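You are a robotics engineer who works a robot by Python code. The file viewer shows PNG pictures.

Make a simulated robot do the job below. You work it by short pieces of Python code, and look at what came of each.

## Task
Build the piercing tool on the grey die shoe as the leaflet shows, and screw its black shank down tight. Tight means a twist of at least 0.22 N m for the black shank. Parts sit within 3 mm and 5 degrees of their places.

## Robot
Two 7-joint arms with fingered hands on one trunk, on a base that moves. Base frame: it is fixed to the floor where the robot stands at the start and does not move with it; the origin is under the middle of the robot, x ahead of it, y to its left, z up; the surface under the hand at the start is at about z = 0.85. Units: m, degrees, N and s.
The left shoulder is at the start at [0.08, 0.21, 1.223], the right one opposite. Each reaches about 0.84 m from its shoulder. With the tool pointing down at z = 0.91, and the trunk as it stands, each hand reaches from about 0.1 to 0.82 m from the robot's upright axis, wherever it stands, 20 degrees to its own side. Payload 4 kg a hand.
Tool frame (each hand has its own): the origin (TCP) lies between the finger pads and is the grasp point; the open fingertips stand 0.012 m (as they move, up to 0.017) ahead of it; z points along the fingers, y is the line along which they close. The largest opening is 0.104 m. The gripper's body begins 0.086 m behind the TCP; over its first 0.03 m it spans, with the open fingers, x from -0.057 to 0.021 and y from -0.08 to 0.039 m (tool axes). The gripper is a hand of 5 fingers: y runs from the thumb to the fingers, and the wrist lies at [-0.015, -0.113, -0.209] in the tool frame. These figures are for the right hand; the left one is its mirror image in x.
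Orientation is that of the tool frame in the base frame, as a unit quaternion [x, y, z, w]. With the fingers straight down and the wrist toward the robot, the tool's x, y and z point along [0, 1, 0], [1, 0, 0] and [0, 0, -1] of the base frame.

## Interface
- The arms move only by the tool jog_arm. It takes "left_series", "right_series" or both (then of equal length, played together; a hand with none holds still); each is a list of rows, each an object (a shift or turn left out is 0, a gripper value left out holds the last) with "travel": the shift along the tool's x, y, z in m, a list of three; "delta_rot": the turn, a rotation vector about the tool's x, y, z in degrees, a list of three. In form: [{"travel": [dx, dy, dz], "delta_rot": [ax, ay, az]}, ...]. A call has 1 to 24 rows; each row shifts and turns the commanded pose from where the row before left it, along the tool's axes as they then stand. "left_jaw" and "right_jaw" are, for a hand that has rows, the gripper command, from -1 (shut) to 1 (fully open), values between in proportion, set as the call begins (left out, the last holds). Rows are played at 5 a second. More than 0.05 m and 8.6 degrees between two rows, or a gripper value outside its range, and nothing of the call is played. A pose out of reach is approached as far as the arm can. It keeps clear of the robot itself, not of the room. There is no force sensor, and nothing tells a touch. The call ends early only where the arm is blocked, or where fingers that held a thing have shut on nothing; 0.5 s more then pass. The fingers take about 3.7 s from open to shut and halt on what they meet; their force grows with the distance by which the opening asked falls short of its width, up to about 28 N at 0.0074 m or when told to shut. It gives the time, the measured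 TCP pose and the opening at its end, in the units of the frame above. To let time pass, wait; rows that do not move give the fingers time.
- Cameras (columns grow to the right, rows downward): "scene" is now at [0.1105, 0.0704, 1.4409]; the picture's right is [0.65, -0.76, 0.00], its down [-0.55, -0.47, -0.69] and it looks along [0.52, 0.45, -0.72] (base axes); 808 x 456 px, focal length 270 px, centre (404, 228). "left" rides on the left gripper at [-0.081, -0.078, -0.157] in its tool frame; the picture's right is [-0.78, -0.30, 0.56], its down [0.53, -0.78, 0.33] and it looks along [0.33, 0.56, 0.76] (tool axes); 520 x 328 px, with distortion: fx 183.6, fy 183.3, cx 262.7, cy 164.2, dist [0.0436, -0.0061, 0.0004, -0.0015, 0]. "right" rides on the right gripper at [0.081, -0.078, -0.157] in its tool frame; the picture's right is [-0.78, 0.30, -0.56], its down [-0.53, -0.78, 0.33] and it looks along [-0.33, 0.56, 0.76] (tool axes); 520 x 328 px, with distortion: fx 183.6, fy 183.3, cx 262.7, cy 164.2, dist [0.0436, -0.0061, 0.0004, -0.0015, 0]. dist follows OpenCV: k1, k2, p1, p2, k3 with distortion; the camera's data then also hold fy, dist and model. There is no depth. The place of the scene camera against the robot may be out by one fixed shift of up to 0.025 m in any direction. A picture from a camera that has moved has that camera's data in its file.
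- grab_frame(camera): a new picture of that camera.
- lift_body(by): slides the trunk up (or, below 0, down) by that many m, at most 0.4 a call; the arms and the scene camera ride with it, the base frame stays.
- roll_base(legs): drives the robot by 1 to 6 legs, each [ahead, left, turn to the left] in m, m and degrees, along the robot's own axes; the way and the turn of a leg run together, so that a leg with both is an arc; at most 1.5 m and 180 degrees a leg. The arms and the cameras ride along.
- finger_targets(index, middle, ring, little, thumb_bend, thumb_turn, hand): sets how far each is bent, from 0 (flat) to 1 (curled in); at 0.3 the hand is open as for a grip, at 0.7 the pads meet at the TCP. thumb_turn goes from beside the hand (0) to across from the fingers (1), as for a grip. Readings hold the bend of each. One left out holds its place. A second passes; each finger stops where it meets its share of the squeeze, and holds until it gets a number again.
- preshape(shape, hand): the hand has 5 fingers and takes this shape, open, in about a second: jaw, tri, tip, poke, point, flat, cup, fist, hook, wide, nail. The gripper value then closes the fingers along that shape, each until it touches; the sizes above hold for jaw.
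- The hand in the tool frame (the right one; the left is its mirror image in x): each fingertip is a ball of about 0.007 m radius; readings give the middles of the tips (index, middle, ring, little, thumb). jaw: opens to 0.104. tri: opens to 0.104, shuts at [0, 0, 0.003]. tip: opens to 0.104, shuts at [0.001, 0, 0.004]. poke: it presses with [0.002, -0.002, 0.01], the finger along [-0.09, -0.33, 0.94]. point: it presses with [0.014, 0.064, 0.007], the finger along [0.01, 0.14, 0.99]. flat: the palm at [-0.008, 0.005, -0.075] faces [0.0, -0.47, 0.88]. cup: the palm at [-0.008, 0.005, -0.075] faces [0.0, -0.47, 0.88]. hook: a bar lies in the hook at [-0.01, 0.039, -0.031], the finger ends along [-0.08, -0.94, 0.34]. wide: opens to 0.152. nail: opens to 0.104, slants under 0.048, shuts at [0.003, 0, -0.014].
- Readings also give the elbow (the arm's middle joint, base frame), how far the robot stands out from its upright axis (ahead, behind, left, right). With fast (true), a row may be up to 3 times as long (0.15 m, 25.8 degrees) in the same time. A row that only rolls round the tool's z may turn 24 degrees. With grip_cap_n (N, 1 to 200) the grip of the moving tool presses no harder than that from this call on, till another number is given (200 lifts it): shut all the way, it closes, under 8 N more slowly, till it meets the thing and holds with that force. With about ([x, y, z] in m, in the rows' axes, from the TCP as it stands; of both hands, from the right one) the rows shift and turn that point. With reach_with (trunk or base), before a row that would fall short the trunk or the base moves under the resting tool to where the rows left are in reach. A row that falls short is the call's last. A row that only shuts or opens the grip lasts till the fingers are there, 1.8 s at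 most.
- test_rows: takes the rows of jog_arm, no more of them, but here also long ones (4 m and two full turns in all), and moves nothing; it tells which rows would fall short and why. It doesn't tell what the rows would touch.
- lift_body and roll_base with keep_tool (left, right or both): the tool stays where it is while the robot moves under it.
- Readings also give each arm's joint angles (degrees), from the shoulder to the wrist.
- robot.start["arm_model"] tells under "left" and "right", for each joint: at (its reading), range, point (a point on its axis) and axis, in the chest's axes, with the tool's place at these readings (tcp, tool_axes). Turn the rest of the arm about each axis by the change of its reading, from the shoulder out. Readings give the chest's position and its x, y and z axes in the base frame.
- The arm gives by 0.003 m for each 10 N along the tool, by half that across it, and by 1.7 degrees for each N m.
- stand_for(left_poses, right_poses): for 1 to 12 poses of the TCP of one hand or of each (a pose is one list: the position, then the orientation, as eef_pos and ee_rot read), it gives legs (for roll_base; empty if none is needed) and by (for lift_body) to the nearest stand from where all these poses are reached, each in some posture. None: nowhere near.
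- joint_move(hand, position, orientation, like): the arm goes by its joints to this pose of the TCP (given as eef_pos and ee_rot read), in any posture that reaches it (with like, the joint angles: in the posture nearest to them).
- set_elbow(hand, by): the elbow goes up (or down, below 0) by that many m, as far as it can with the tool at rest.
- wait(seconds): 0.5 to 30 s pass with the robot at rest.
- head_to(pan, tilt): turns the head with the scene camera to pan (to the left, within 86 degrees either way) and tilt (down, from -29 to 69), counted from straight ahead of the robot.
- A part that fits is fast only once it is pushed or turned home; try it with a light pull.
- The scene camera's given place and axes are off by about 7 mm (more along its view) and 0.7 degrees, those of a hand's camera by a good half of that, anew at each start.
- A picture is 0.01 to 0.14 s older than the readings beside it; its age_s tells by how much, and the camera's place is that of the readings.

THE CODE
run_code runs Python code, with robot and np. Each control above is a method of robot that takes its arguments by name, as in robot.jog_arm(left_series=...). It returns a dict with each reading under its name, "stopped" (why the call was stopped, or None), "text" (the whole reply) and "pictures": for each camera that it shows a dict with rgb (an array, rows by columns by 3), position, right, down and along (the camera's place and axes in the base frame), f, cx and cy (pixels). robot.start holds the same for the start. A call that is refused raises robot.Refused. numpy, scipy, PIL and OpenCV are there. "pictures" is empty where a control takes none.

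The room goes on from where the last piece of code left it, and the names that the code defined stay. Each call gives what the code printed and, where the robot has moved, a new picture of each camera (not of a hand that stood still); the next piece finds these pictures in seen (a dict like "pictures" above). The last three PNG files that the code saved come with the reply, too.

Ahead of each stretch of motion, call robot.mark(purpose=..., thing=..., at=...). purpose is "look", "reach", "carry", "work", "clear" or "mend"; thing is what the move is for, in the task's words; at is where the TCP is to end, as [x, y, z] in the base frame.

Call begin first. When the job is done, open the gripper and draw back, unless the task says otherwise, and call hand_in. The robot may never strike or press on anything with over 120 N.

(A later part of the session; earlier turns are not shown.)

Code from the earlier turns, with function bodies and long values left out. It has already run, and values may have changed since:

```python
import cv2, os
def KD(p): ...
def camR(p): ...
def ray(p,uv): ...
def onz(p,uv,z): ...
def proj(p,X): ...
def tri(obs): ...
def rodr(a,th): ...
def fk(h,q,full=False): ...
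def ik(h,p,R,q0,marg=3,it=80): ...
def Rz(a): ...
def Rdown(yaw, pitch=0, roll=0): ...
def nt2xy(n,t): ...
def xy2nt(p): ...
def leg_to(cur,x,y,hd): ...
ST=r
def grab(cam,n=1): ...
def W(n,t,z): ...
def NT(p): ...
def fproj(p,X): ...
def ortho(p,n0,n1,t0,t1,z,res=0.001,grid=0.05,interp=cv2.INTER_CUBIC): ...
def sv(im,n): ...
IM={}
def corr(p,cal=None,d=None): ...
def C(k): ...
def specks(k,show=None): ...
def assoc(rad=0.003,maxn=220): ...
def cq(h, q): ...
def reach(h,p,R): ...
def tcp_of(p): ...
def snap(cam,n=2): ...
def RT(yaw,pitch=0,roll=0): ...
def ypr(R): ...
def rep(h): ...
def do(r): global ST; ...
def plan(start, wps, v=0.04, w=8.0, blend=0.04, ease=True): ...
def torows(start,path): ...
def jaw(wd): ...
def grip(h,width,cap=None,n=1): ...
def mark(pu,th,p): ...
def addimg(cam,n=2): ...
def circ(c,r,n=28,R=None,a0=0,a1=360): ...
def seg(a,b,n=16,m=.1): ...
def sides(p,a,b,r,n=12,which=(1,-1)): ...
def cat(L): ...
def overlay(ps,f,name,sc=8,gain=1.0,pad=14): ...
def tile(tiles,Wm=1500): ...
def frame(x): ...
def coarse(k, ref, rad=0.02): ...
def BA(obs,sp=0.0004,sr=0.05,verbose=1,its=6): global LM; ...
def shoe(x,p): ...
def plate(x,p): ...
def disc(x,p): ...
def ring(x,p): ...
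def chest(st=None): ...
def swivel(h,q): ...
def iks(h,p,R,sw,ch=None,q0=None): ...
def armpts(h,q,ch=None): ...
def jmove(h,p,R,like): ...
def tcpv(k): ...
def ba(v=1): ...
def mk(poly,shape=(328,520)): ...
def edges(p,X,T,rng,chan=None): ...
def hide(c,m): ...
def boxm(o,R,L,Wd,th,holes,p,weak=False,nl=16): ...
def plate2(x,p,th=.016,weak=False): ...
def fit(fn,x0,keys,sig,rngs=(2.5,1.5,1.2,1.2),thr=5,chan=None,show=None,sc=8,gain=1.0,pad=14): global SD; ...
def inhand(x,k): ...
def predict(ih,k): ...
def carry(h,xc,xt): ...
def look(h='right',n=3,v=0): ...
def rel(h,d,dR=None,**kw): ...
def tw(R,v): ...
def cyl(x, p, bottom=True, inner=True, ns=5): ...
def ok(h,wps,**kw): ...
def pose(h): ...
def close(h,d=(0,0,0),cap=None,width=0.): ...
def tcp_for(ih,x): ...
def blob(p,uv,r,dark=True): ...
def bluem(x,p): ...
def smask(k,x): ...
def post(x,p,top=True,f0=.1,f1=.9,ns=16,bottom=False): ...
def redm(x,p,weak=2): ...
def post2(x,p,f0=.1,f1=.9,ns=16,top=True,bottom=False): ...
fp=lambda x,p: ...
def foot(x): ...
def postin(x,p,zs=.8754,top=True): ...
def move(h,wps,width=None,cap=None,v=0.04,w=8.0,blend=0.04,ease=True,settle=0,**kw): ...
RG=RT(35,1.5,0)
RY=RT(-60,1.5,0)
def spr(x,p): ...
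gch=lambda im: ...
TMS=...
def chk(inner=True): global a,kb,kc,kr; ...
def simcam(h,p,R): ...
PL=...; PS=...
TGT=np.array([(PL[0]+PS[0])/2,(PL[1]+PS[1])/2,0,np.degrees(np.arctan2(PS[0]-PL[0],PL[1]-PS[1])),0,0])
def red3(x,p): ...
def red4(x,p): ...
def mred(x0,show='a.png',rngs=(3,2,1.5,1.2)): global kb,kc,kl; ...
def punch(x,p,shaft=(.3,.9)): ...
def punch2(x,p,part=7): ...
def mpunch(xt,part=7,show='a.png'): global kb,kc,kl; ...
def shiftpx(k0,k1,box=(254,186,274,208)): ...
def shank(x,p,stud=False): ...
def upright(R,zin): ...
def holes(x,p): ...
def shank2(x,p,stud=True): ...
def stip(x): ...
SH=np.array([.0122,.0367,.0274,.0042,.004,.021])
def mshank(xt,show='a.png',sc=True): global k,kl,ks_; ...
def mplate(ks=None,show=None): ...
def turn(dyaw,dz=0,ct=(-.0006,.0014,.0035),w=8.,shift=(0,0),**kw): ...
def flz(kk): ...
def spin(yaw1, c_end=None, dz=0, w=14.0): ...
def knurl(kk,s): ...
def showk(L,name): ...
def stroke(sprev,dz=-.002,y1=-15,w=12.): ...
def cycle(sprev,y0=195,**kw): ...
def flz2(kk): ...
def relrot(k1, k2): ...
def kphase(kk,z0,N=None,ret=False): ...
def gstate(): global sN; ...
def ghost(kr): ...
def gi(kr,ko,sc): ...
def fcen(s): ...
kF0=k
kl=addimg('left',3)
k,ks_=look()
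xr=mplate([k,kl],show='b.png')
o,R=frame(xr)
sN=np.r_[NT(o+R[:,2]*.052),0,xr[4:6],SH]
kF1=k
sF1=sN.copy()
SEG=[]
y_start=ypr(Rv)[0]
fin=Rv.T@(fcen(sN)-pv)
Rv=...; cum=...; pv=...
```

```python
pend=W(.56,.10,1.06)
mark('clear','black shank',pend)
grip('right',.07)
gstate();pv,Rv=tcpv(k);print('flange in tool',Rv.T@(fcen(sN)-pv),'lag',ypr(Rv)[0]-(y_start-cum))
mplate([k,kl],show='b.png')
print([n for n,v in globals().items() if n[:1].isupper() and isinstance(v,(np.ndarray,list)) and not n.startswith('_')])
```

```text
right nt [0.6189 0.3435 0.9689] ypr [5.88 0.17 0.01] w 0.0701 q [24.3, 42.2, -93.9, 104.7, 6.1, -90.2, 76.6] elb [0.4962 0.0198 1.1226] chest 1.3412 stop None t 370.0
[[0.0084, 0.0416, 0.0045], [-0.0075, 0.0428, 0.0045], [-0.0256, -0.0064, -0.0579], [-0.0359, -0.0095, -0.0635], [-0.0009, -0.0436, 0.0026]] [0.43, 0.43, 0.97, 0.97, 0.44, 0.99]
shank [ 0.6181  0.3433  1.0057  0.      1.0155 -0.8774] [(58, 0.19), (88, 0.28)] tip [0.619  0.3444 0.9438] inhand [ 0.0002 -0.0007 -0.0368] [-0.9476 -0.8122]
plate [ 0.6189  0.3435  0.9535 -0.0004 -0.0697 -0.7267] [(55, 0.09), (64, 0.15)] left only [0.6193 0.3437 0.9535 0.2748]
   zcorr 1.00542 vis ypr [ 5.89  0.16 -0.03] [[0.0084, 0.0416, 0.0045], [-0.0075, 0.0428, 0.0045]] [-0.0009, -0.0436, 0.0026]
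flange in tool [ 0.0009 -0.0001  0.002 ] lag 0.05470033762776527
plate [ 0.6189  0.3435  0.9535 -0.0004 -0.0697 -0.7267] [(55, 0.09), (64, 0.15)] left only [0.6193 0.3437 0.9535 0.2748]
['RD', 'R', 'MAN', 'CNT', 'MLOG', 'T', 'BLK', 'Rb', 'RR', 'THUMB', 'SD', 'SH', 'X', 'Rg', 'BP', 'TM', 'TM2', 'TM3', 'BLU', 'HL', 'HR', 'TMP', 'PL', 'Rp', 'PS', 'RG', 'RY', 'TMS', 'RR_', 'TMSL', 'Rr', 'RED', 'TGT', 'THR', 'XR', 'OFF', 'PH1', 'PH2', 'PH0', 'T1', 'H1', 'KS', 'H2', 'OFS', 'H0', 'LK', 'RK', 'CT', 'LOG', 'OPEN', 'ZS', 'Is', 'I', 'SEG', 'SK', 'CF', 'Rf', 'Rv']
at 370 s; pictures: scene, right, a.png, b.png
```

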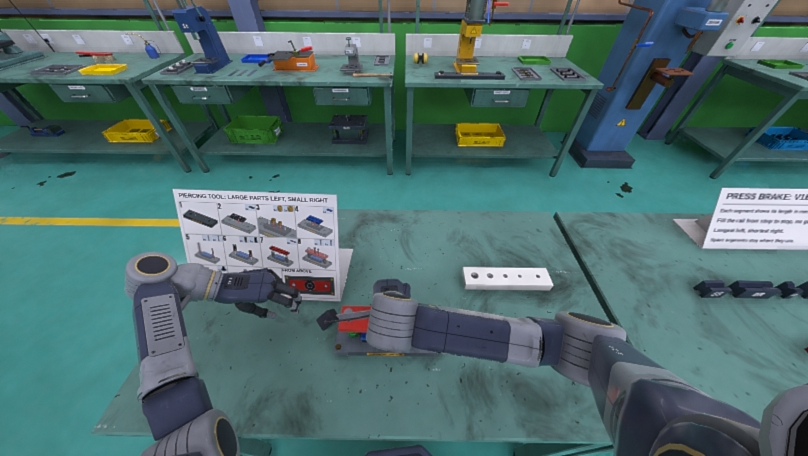

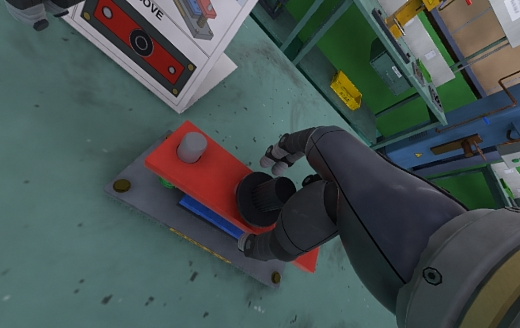

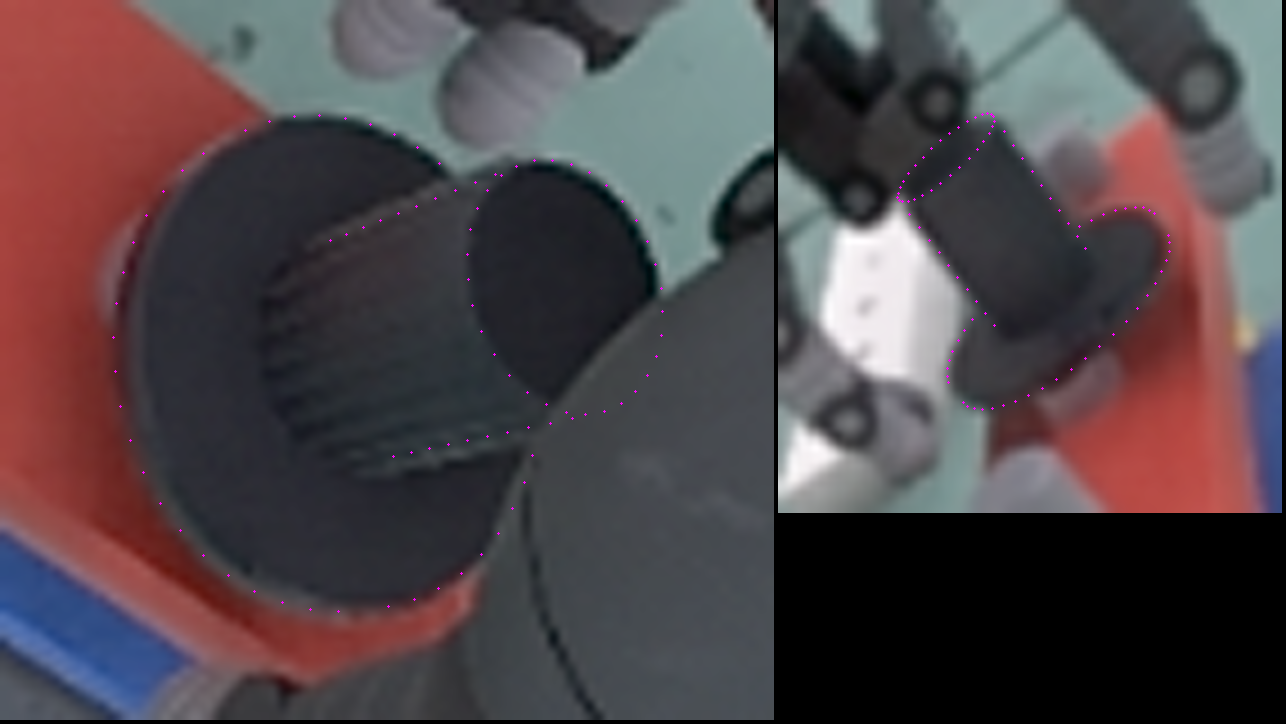

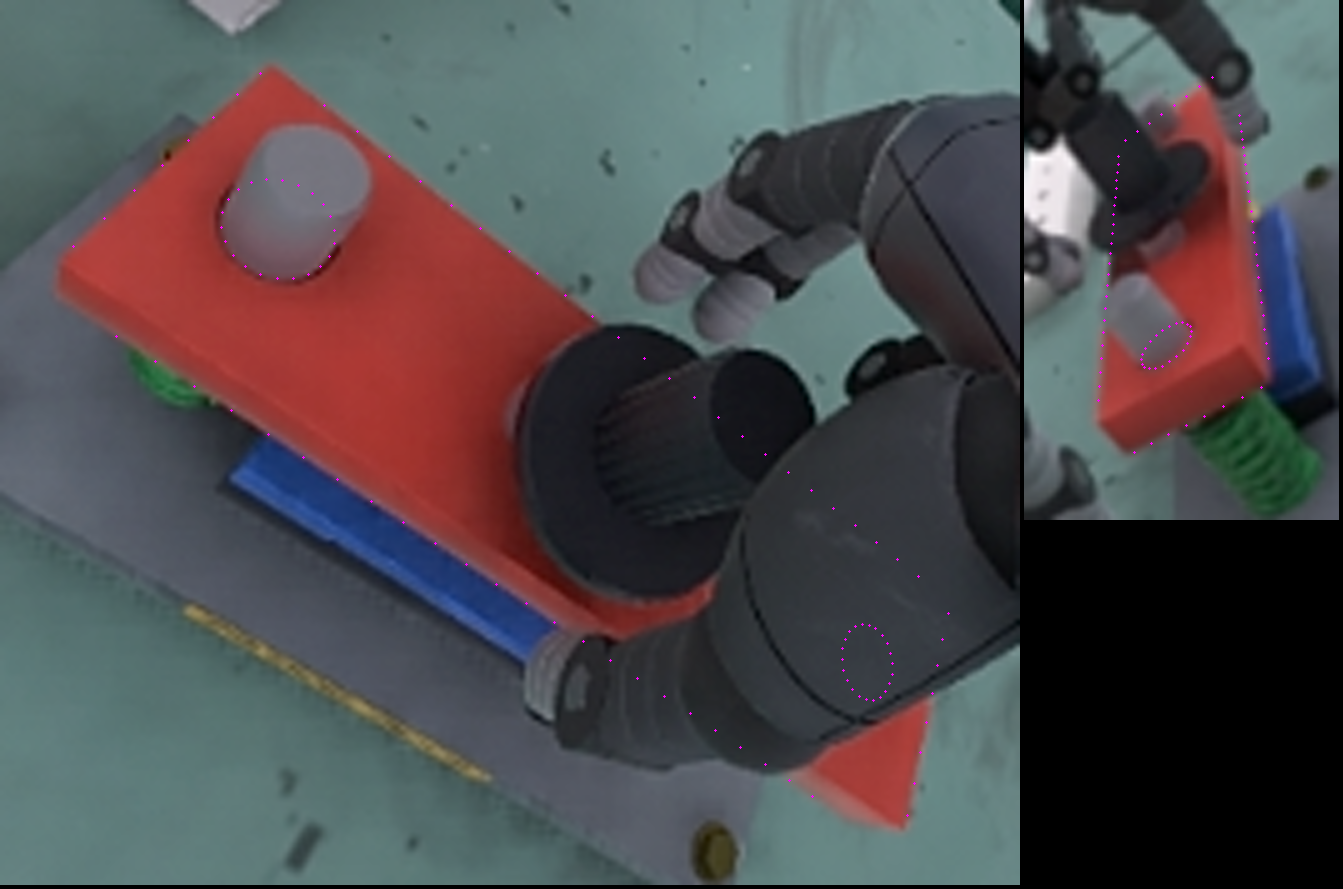

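```python
p,R=pose('right');pend=W(.54,.15,1.02)
mark('clear','black shank',pend)
wp=[(p+[0,0,.085],R),(pend,RT(35,8,0))]
if ok('right',wp):
    move('right',wp,v=.02,blend=.025)
    kl=addimg('left',6);k,ks_=look(n=6);IM[k]['mask']=TMS
    xr=mplate([k,kl,ks_])
    ts=[]
    for kk,sc in ((k,7),(kl,6),(ks_,8)):
        pp=C(kk);uv=fproj(pp,np.array([W(.62+a,.3435+b,z) for a in(-.055,.055) for b in(-.125,.125) for z in(.85,.98)]+[W(.62,.3435,1.02)]))
        x0,y0=np.maximum(0,uv.min(0)).astype(int);x1,y1=uv.max(0).astype(int)
        ts.append(cv2.resize((255*(pp['rgb'][y0:y1,x0:x1]/255.)**(1/1.3)).astype(np.uint8),None,fx=sc,fy=sc,interpolation=cv2.INTER_CUBIC))
    for t_,n_ in zip(ts,'abc'): sv(t_,n_+'.png')
```

```text
right nt [0.5407 0.1495 1.019 ] ypr [35.08  8.41  0.13] w 0.07 q [96.8, 78.9, -135.0, 136.1, 14.5, -31.3, 46.0] elb [ 0.2941 -0.1968  1.2962] chest 1.3427 stop None t 374.2
plate [ 0.6189  0.3439  0.9535  0.0869 -0.0171 -0.8677] [(87, 0.11), (71, 0.2), (92, 0.21)] left only [0.6195 0.3437 0.9533 0.2095]
at 374 s; pictures: scene, right, a.png, b.png, c.png
```

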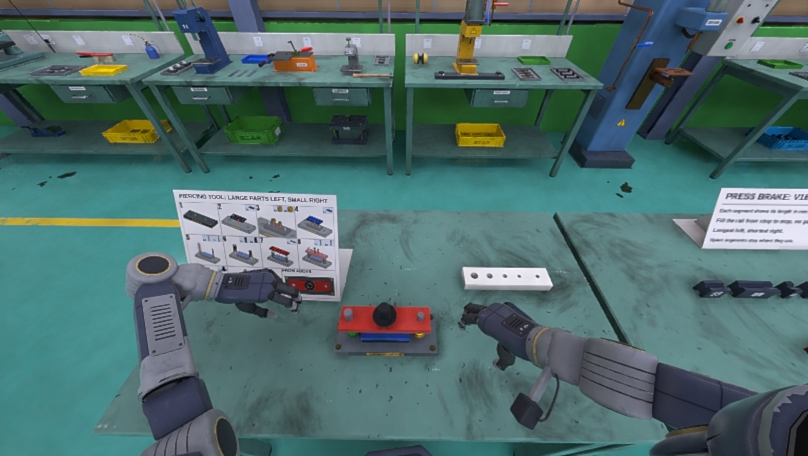

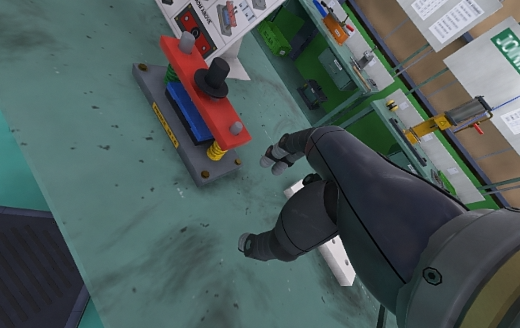

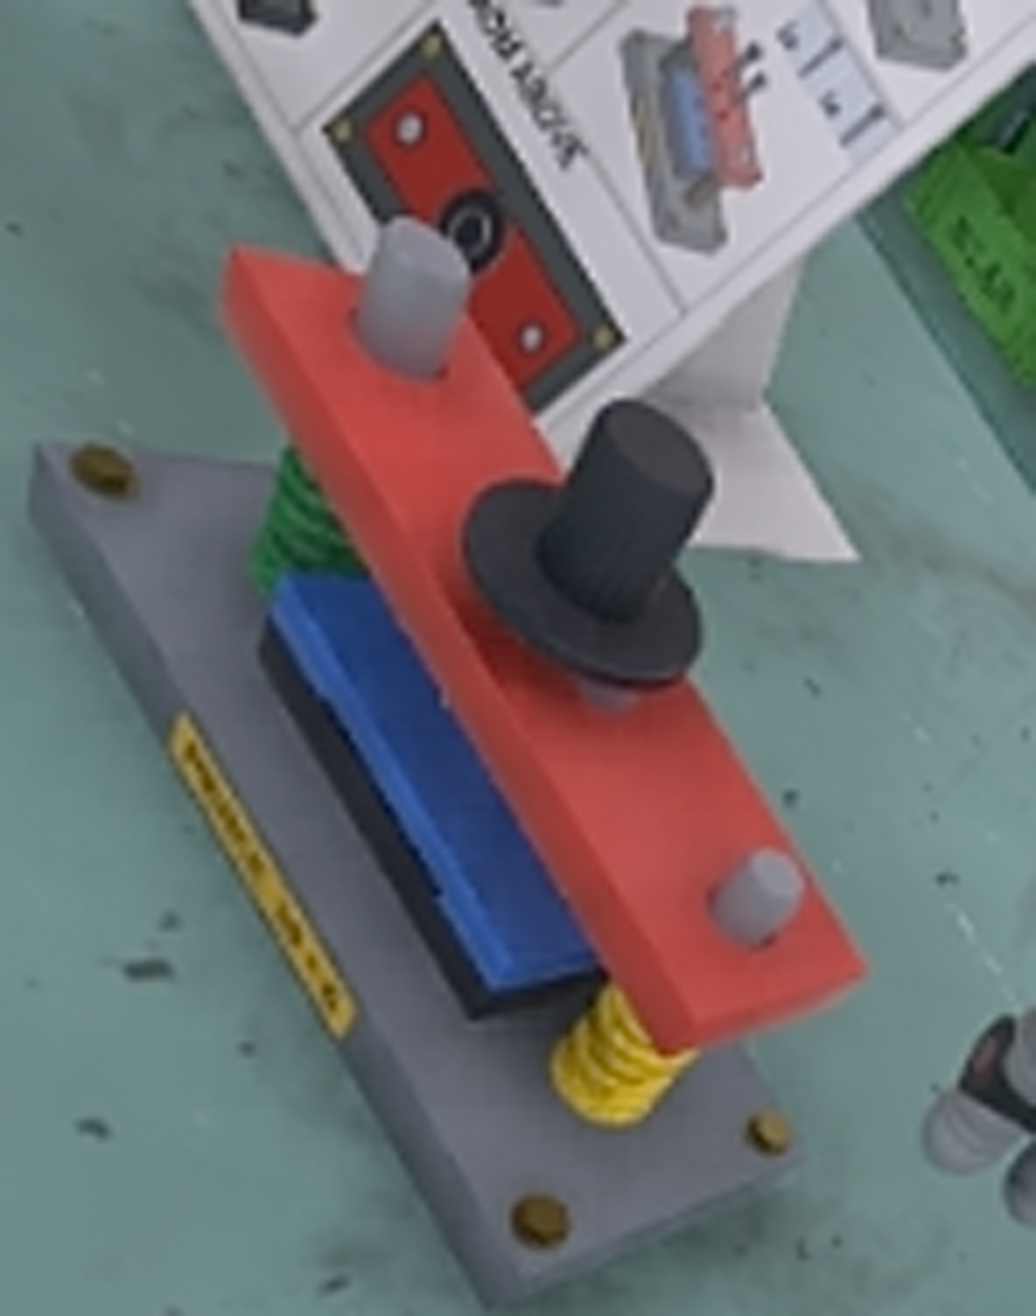

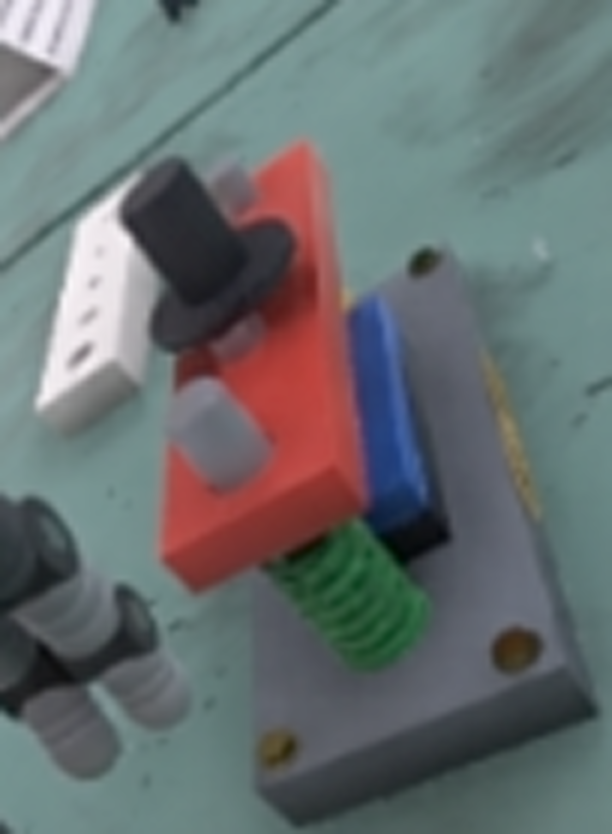

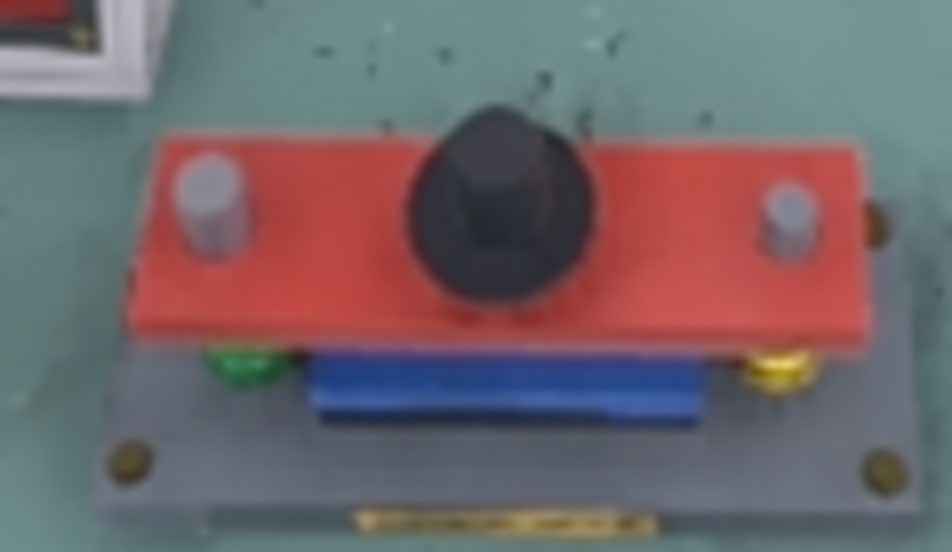

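```python
for nm,x in (('large post',[.6187,.4258,.9784,0,0,0,.01,.025,.009]),('small post',[.6202,.262,.9704,0,0,0,.008,.017,.007])):
    for ks in ([k,kl,ks_],['r205','l204','s195']):
        a,inf=fit(lambda x,p:post2(x,p,.2,.9,8),x,ks,[.002,.002,.003,0,0,0,.0002,0,.0005],rngs=(3,2,1.5,1.2,1.2));print(nm,ks,a[:3],inf)
s,inf=fit(shank,np.r_[sN[:6],SH],[k,kl,ks_],[.002,.002,.002,0,3,3]+[0]*6,rngs=(3,2,1.5,1.2,1.2),thr=3,show='b.png',gain=1.5,sc=12);print('shank',s[:6],inf,'flange bottom over plate',s[2]-SH[1]-SH[3]-xr[2])
ts=[]
for k1,k2,sc in (('l193',kl,4),('s195',ks_,4)):
    pp=C(k2);uv=fproj(pp,np.array([W(.62+a,.3435+b,z) for a in(-.055,.055) for b in(-.125,.125) for z in(.85,.98)]+[W(.62,.3435,1.02)]))
    x0,y0=np.maximum(0,uv.min(0)).astype(int);x1,y1=uv.max(0).astype(int)
    A=IM[k1]['rgb'][y0:y1,x0:x1].astype(float);B=IM[k2]['rgb'][y0:y1,x0:x1].astype(float)
    for im in (A,B,np.clip(np.abs(A-B)*4,0,255)): ts.append(cv2.resize(im.astype(np.uint8),None,fx=sc,fy=sc,interpolation=cv2.INTER_CUBIC))
sv(tile(ts),'a.png')
print(TGT,PL,PS)
```

```text
large post ['r345', 'l344', 's346'] [0.6193 0.4259 0.9782] [(45, 0.2), (44, 0.2), (48, 0.1)]
large post ['r205', 'l204', 's195'] [0.6193 0.4256 0.9784] [(45, 0.13), (43, 0.21), (48, 0.15)]
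small post ['r345', 'l344', 's346'] [0.6199 0.2615 0.97  ] [(48, 0.14), (36, 0.09), (48, 0.18)]
small post ['r205', 'l204', 's195'] [0.6202 0.2613 0.9702] [(32, 0.19), (32, 0.12), (47, 0.18)]
shank [ 0.6183  0.3437  1.0055  0.     -0.0004 -1.2596] [(89, 0.2), (87, 0.19), (84, 0.2)] flange bottom over plate 0.011088141974469501
[0.6195 0.3439 0.     0.5251 0.     0.    ] [ 0.6187  0.4258  0.9784  0.     -0.3927 -0.1496  0.0101  0.1232  0.0087] [ 0.6202  0.262   0.9704  0.     -0.9937  0.2797  0.0081  0.1133  0.0067]
at 374 s; pictures: b.png, a.png
```

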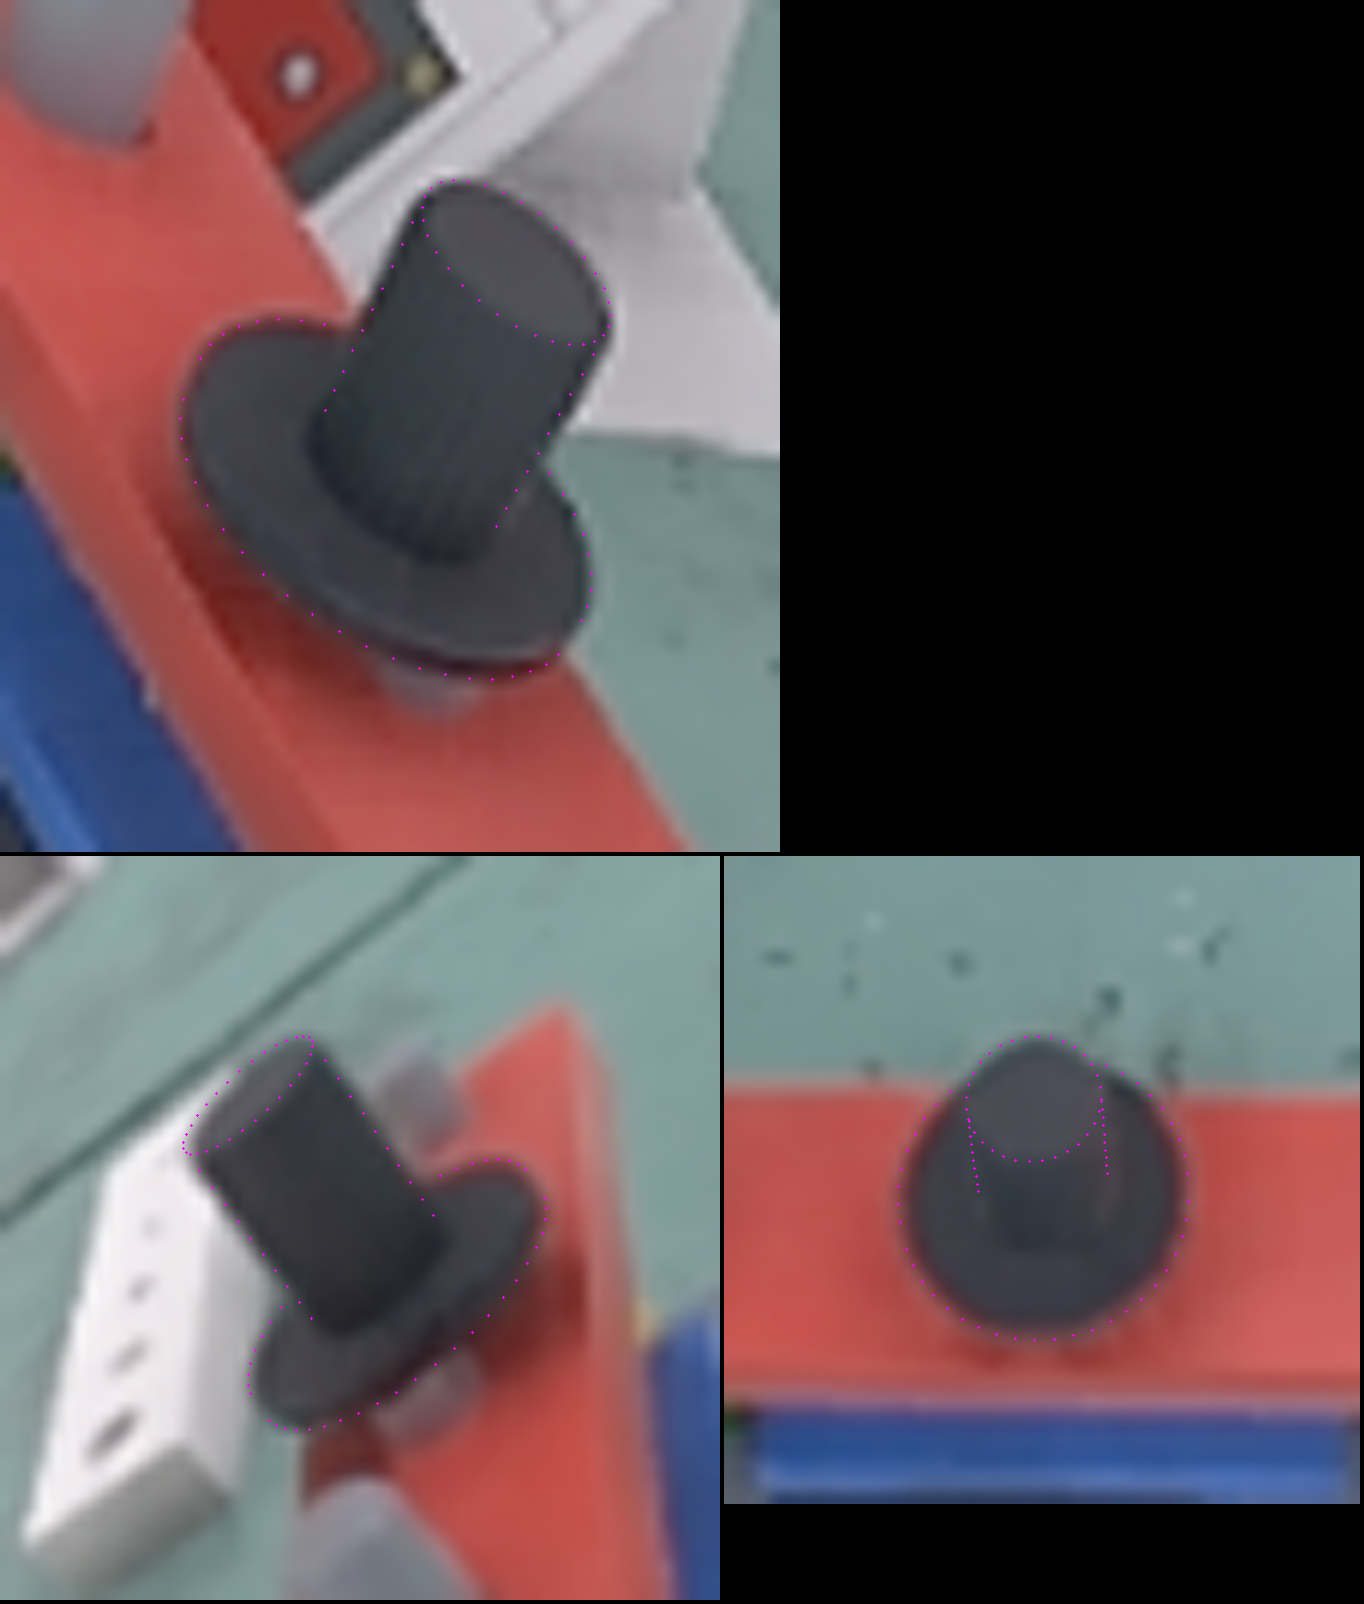

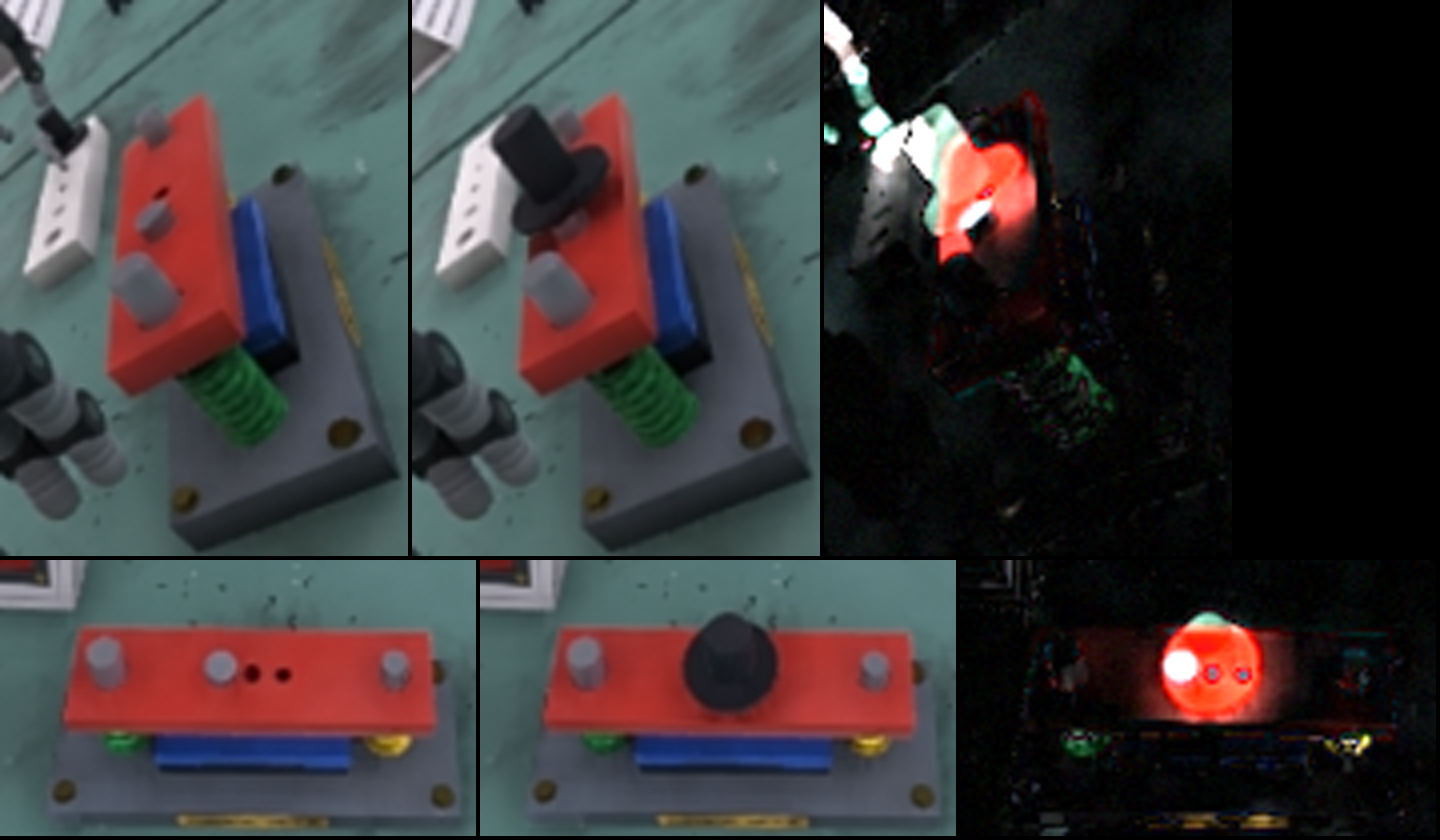

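```python
print(RG,RY)
for nm,c,r in (('green',[.6187,.4259],.0155),('yellow',[.6202,.2619],.0135)):
    def spr(x,p):
        b=W(*x[:3]);cc=circ(b,x[3],40)
        return cat([hide(cc,((cc[0]-b)*(p['position']-cc[0])).sum(1)<0),sides(p,b+[0,0,.002],b+[0,0,.008 if p['cam']=='scene' else .025],x[3],8)])
    ks=[kl,ks_] if nm=='green' else [k,ks_]
    a,inf=fit(spr,[*c,.877,r],ks,[.002,.002,.003,.0015],rngs=(3,2,1.5,1.2,1.2),show=nm+'.png',sc=14,gain=1.3,pad=8);print(nm,a,inf,'off',np.linalg.norm(a[:2]-c))
```

```text
[[-0.7826  0.6223  0.0163]
 [ 0.6225  0.7823  0.0205]
 [ 0.      0.0262 -0.9997]] [[ 0.6884  0.7251  0.019 ]
 [ 0.7254 -0.6881 -0.018 ]
 [ 0.      0.0262 -0.9997]]
green [0.6186 0.4267 0.8763 0.0157] [(35, 0.21), (23, 0.2)] off 0.0008139999553272638
yellow [0.6216 0.2624 0.8724 0.014 ] [(35, 0.1), (20, 0.2)] off 0.001461335982699261
at 374 s; pictures: green.png, yellow.png
```

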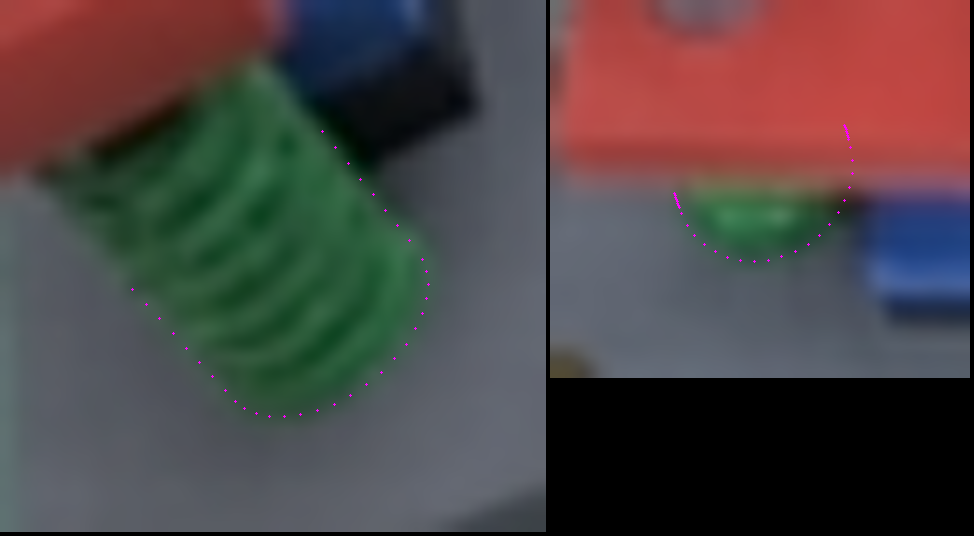

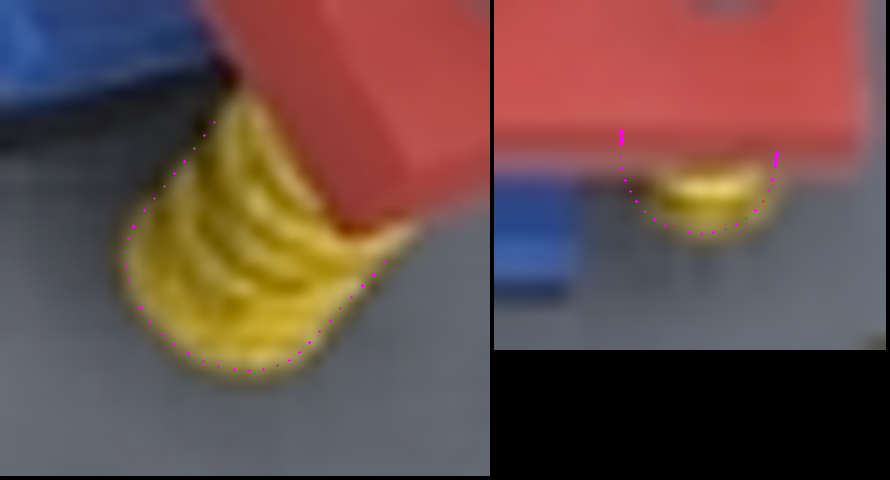

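```python
p,R=pose('left');pe=p+W(-.05,.05,.04)
mark('clear','piercing tool',pe)
if ok('left',[(pe,R)]): move('left',[(pe,R)],width=.07,v=.015)
```

```text
left nt [0.566  0.6188 1.0213] ypr [-78.28  19.82  -0.18] w 0.0706 q [61.1, 31.2, -35.4, 80.7, 78.6, -115.2, -86.5] elb [0.3007 0.6528 1.0782] chest 1.3425 stop None t 376.0
at 376 s; pictures: scene, left
```

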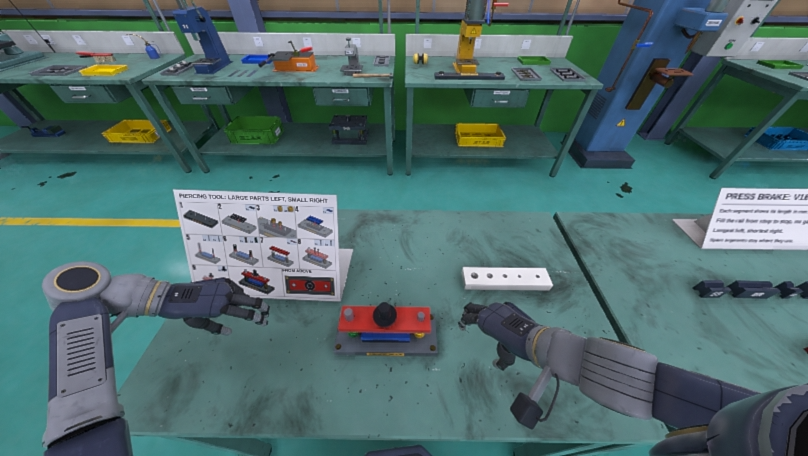

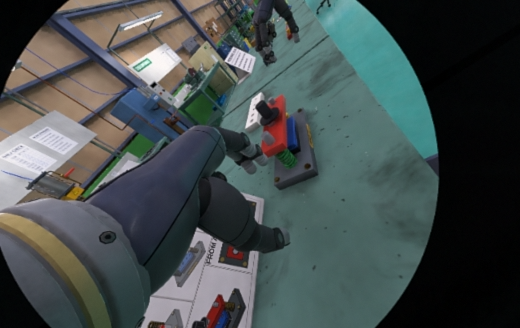

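```python
def camgap(p,R,e):
    w=p+R@[.015,-.113,-.209];c=p+R@[-.081,-.078,-.157];u=(w-e)/np.linalg.norm(w-e);v=c-e
    return np.linalg.norm(v-u*(v@u)),(w-c)@u
p,R=pose('left');e=np.array(ST['left_elbow']);print(camgap(p,R,e),NT(e),NT(p+R@[.015,-.113,-.209]),NT(p+R@[-.081,-.078,-.157]))
q=np.array(ST['left_joint angles']);sw=swivel('left',q)
for d,y,pt in [((0,0,0),-78,20),((.05,-.05,-.04),-78,20),((.03,0,0),-78,20),((0,0,0),-78,35),((0,0,0),-95,30),((0,0,0),-60,30),((0,0,0),-78,45),((.02,0,-.02),-85,35)]:
    print(d,y,pt,iks('left',p+W(*d),RT(y,pt,0),sw,q0=q))
print(robot.start['arm_model']['left'])
```

```text
(np.float64(0.01732926521528884), np.float64(0.11333444563370045)) [0.3007 0.6528 1.0782] [0.5453 0.7955 1.1796] [0.4614 0.7265 1.1428]
(0, 0, 0) -78 20 (array([  63.5908,   31.8077,  -38.4052,   80.4854,   80.3025, -114.    ,  -86.4454]), np.float64(5.42908673586874e-05))
(0.05, -0.05, -0.04) -78 20 (array([  50.9864,   29.7238,  -35.6585,   74.07  ,   75.1117, -104.038 ,  -88.6592]), np.float64(1.5780875932401568e-10))
(0.03, 0, 0) -78 20 (array([  55.3447,   34.4545,  -32.2379,   74.7552,   78.0492, -112.6635,  -87.2402]), np.float64(3.3220070838013744e-12))
(0, 0, 0) -78 35 (array([  66.1721,   32.7043,  -40.1832,   69.0655,   93.0546, -114.    ,  -92.542 ]), np.float64(0.00014402475601683876))
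(0, 0, 0) -95 30 (array([  63.5944,   46.7521,  -59.2081,   61.225 ,  103.3992, -114.    , -101.0663]), np.float64(0.001016808593371706))
(0, 0, 0) -60 30 (array([  79.9737,   23.3212,  -45.9001,   86.1683,   85.9704, -103.4479,  -81.9721]), np.float64(1.1824257058620406e-11))
(0, 0, 0) -78 45 (array([  67.7026,   34.2076,  -44.3821,   60.4872,  103.0298, -114.    ,  -97.1215]), np.float64(0.00035497283542138084))
(0.02, 0, -0.02) -85 35 (array([  58.7111,   39.1258,  -42.3992,   56.3425,   94.3854, -114.    , -101.0095]), np.float64(0.0004141599311376473))
{'at': [-84.76, -66.52, 132.4, 112.79, 77.0, -99.48, 2.61], 'range': [[-107.0, 107.0], [-66.0, 124.0], [-147.0, 147.0], [2.0, 147.0], [-164.0, 164.0], [-115.0, 115.0], [-172.0, 172.0]], 'point': [[0.0779, 0.2074, 0.0706], [0.078, 0.2075, 0.0006], [0.0705, 0.2898, -0.0351], [0.0389, 0.4751, -0.1308], [0.1008, 0.4512, -0.0586], [0.2409, 0.4417, 0.0894], [0.2831, 0.4419, 0.0336]], 'axis': [[-0.0016, -0.002, 1.0], [-0.9958, -0.0914, -0.0018], [0.0831, -0.9141, 0.3968], [0.6995, -0.23, -0.6766], [-0.6866, 0.0464, -0.7256], [-0.0358, -0.9989, -0.0299], [-0.6031, -0.0023, 0.7976]], 'slides': [False, False, False, False, False, False, False], 'tcp': [0.3547, 0.4273, -0.1197], 'tool_axes': [[-0.0005, 1.0, 0.0025], [1.0, 0.0005, 0.0016], [0.0016, 0.0025, -1.0]]}
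at 376 s; pictures: none, as the robot has not moved
```

```python
p,R=pose('left');pe=p+W(.01,0,0);Re=RT(-55,20,0);print(iks('left',pe,Re,sw,q0=q))
mark('mend','piercing tool',pe)
if ok('left',[(pe,Re)]): move('left',[(pe,Re)],w=6.)
```

```text
(array([ 78.6461,  23.3088, -47.6445,  93.7913,  76.3537, -99.5554, -73.2387]), np.float64(1.3039751208118415e-14))
left nt [0.5758 0.6179 1.0216] ypr [-54.8   20.04   0.02] w 0.0706 q [72.7, 21.2, -39.8, 94.2, 73.3, -102.0, -73.8] elb [0.2648 0.6129 1.0571] chest 1.3425 stop None t 377.3
at 377 s; pictures: scene, left
```

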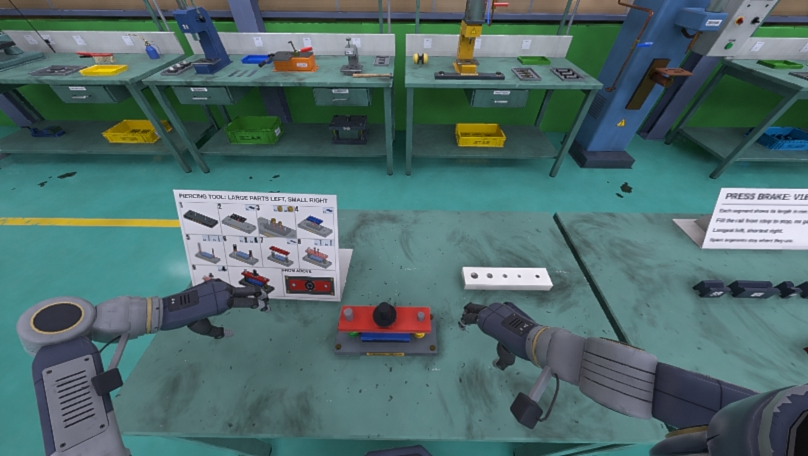

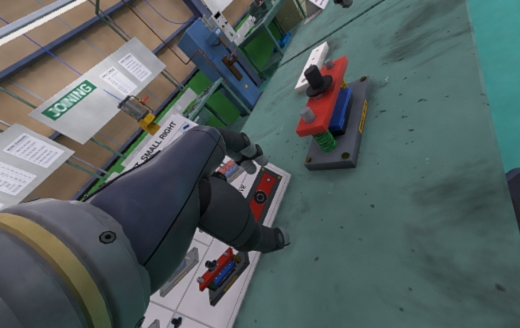

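Request:
hand_in()

```text
Handed in.
```

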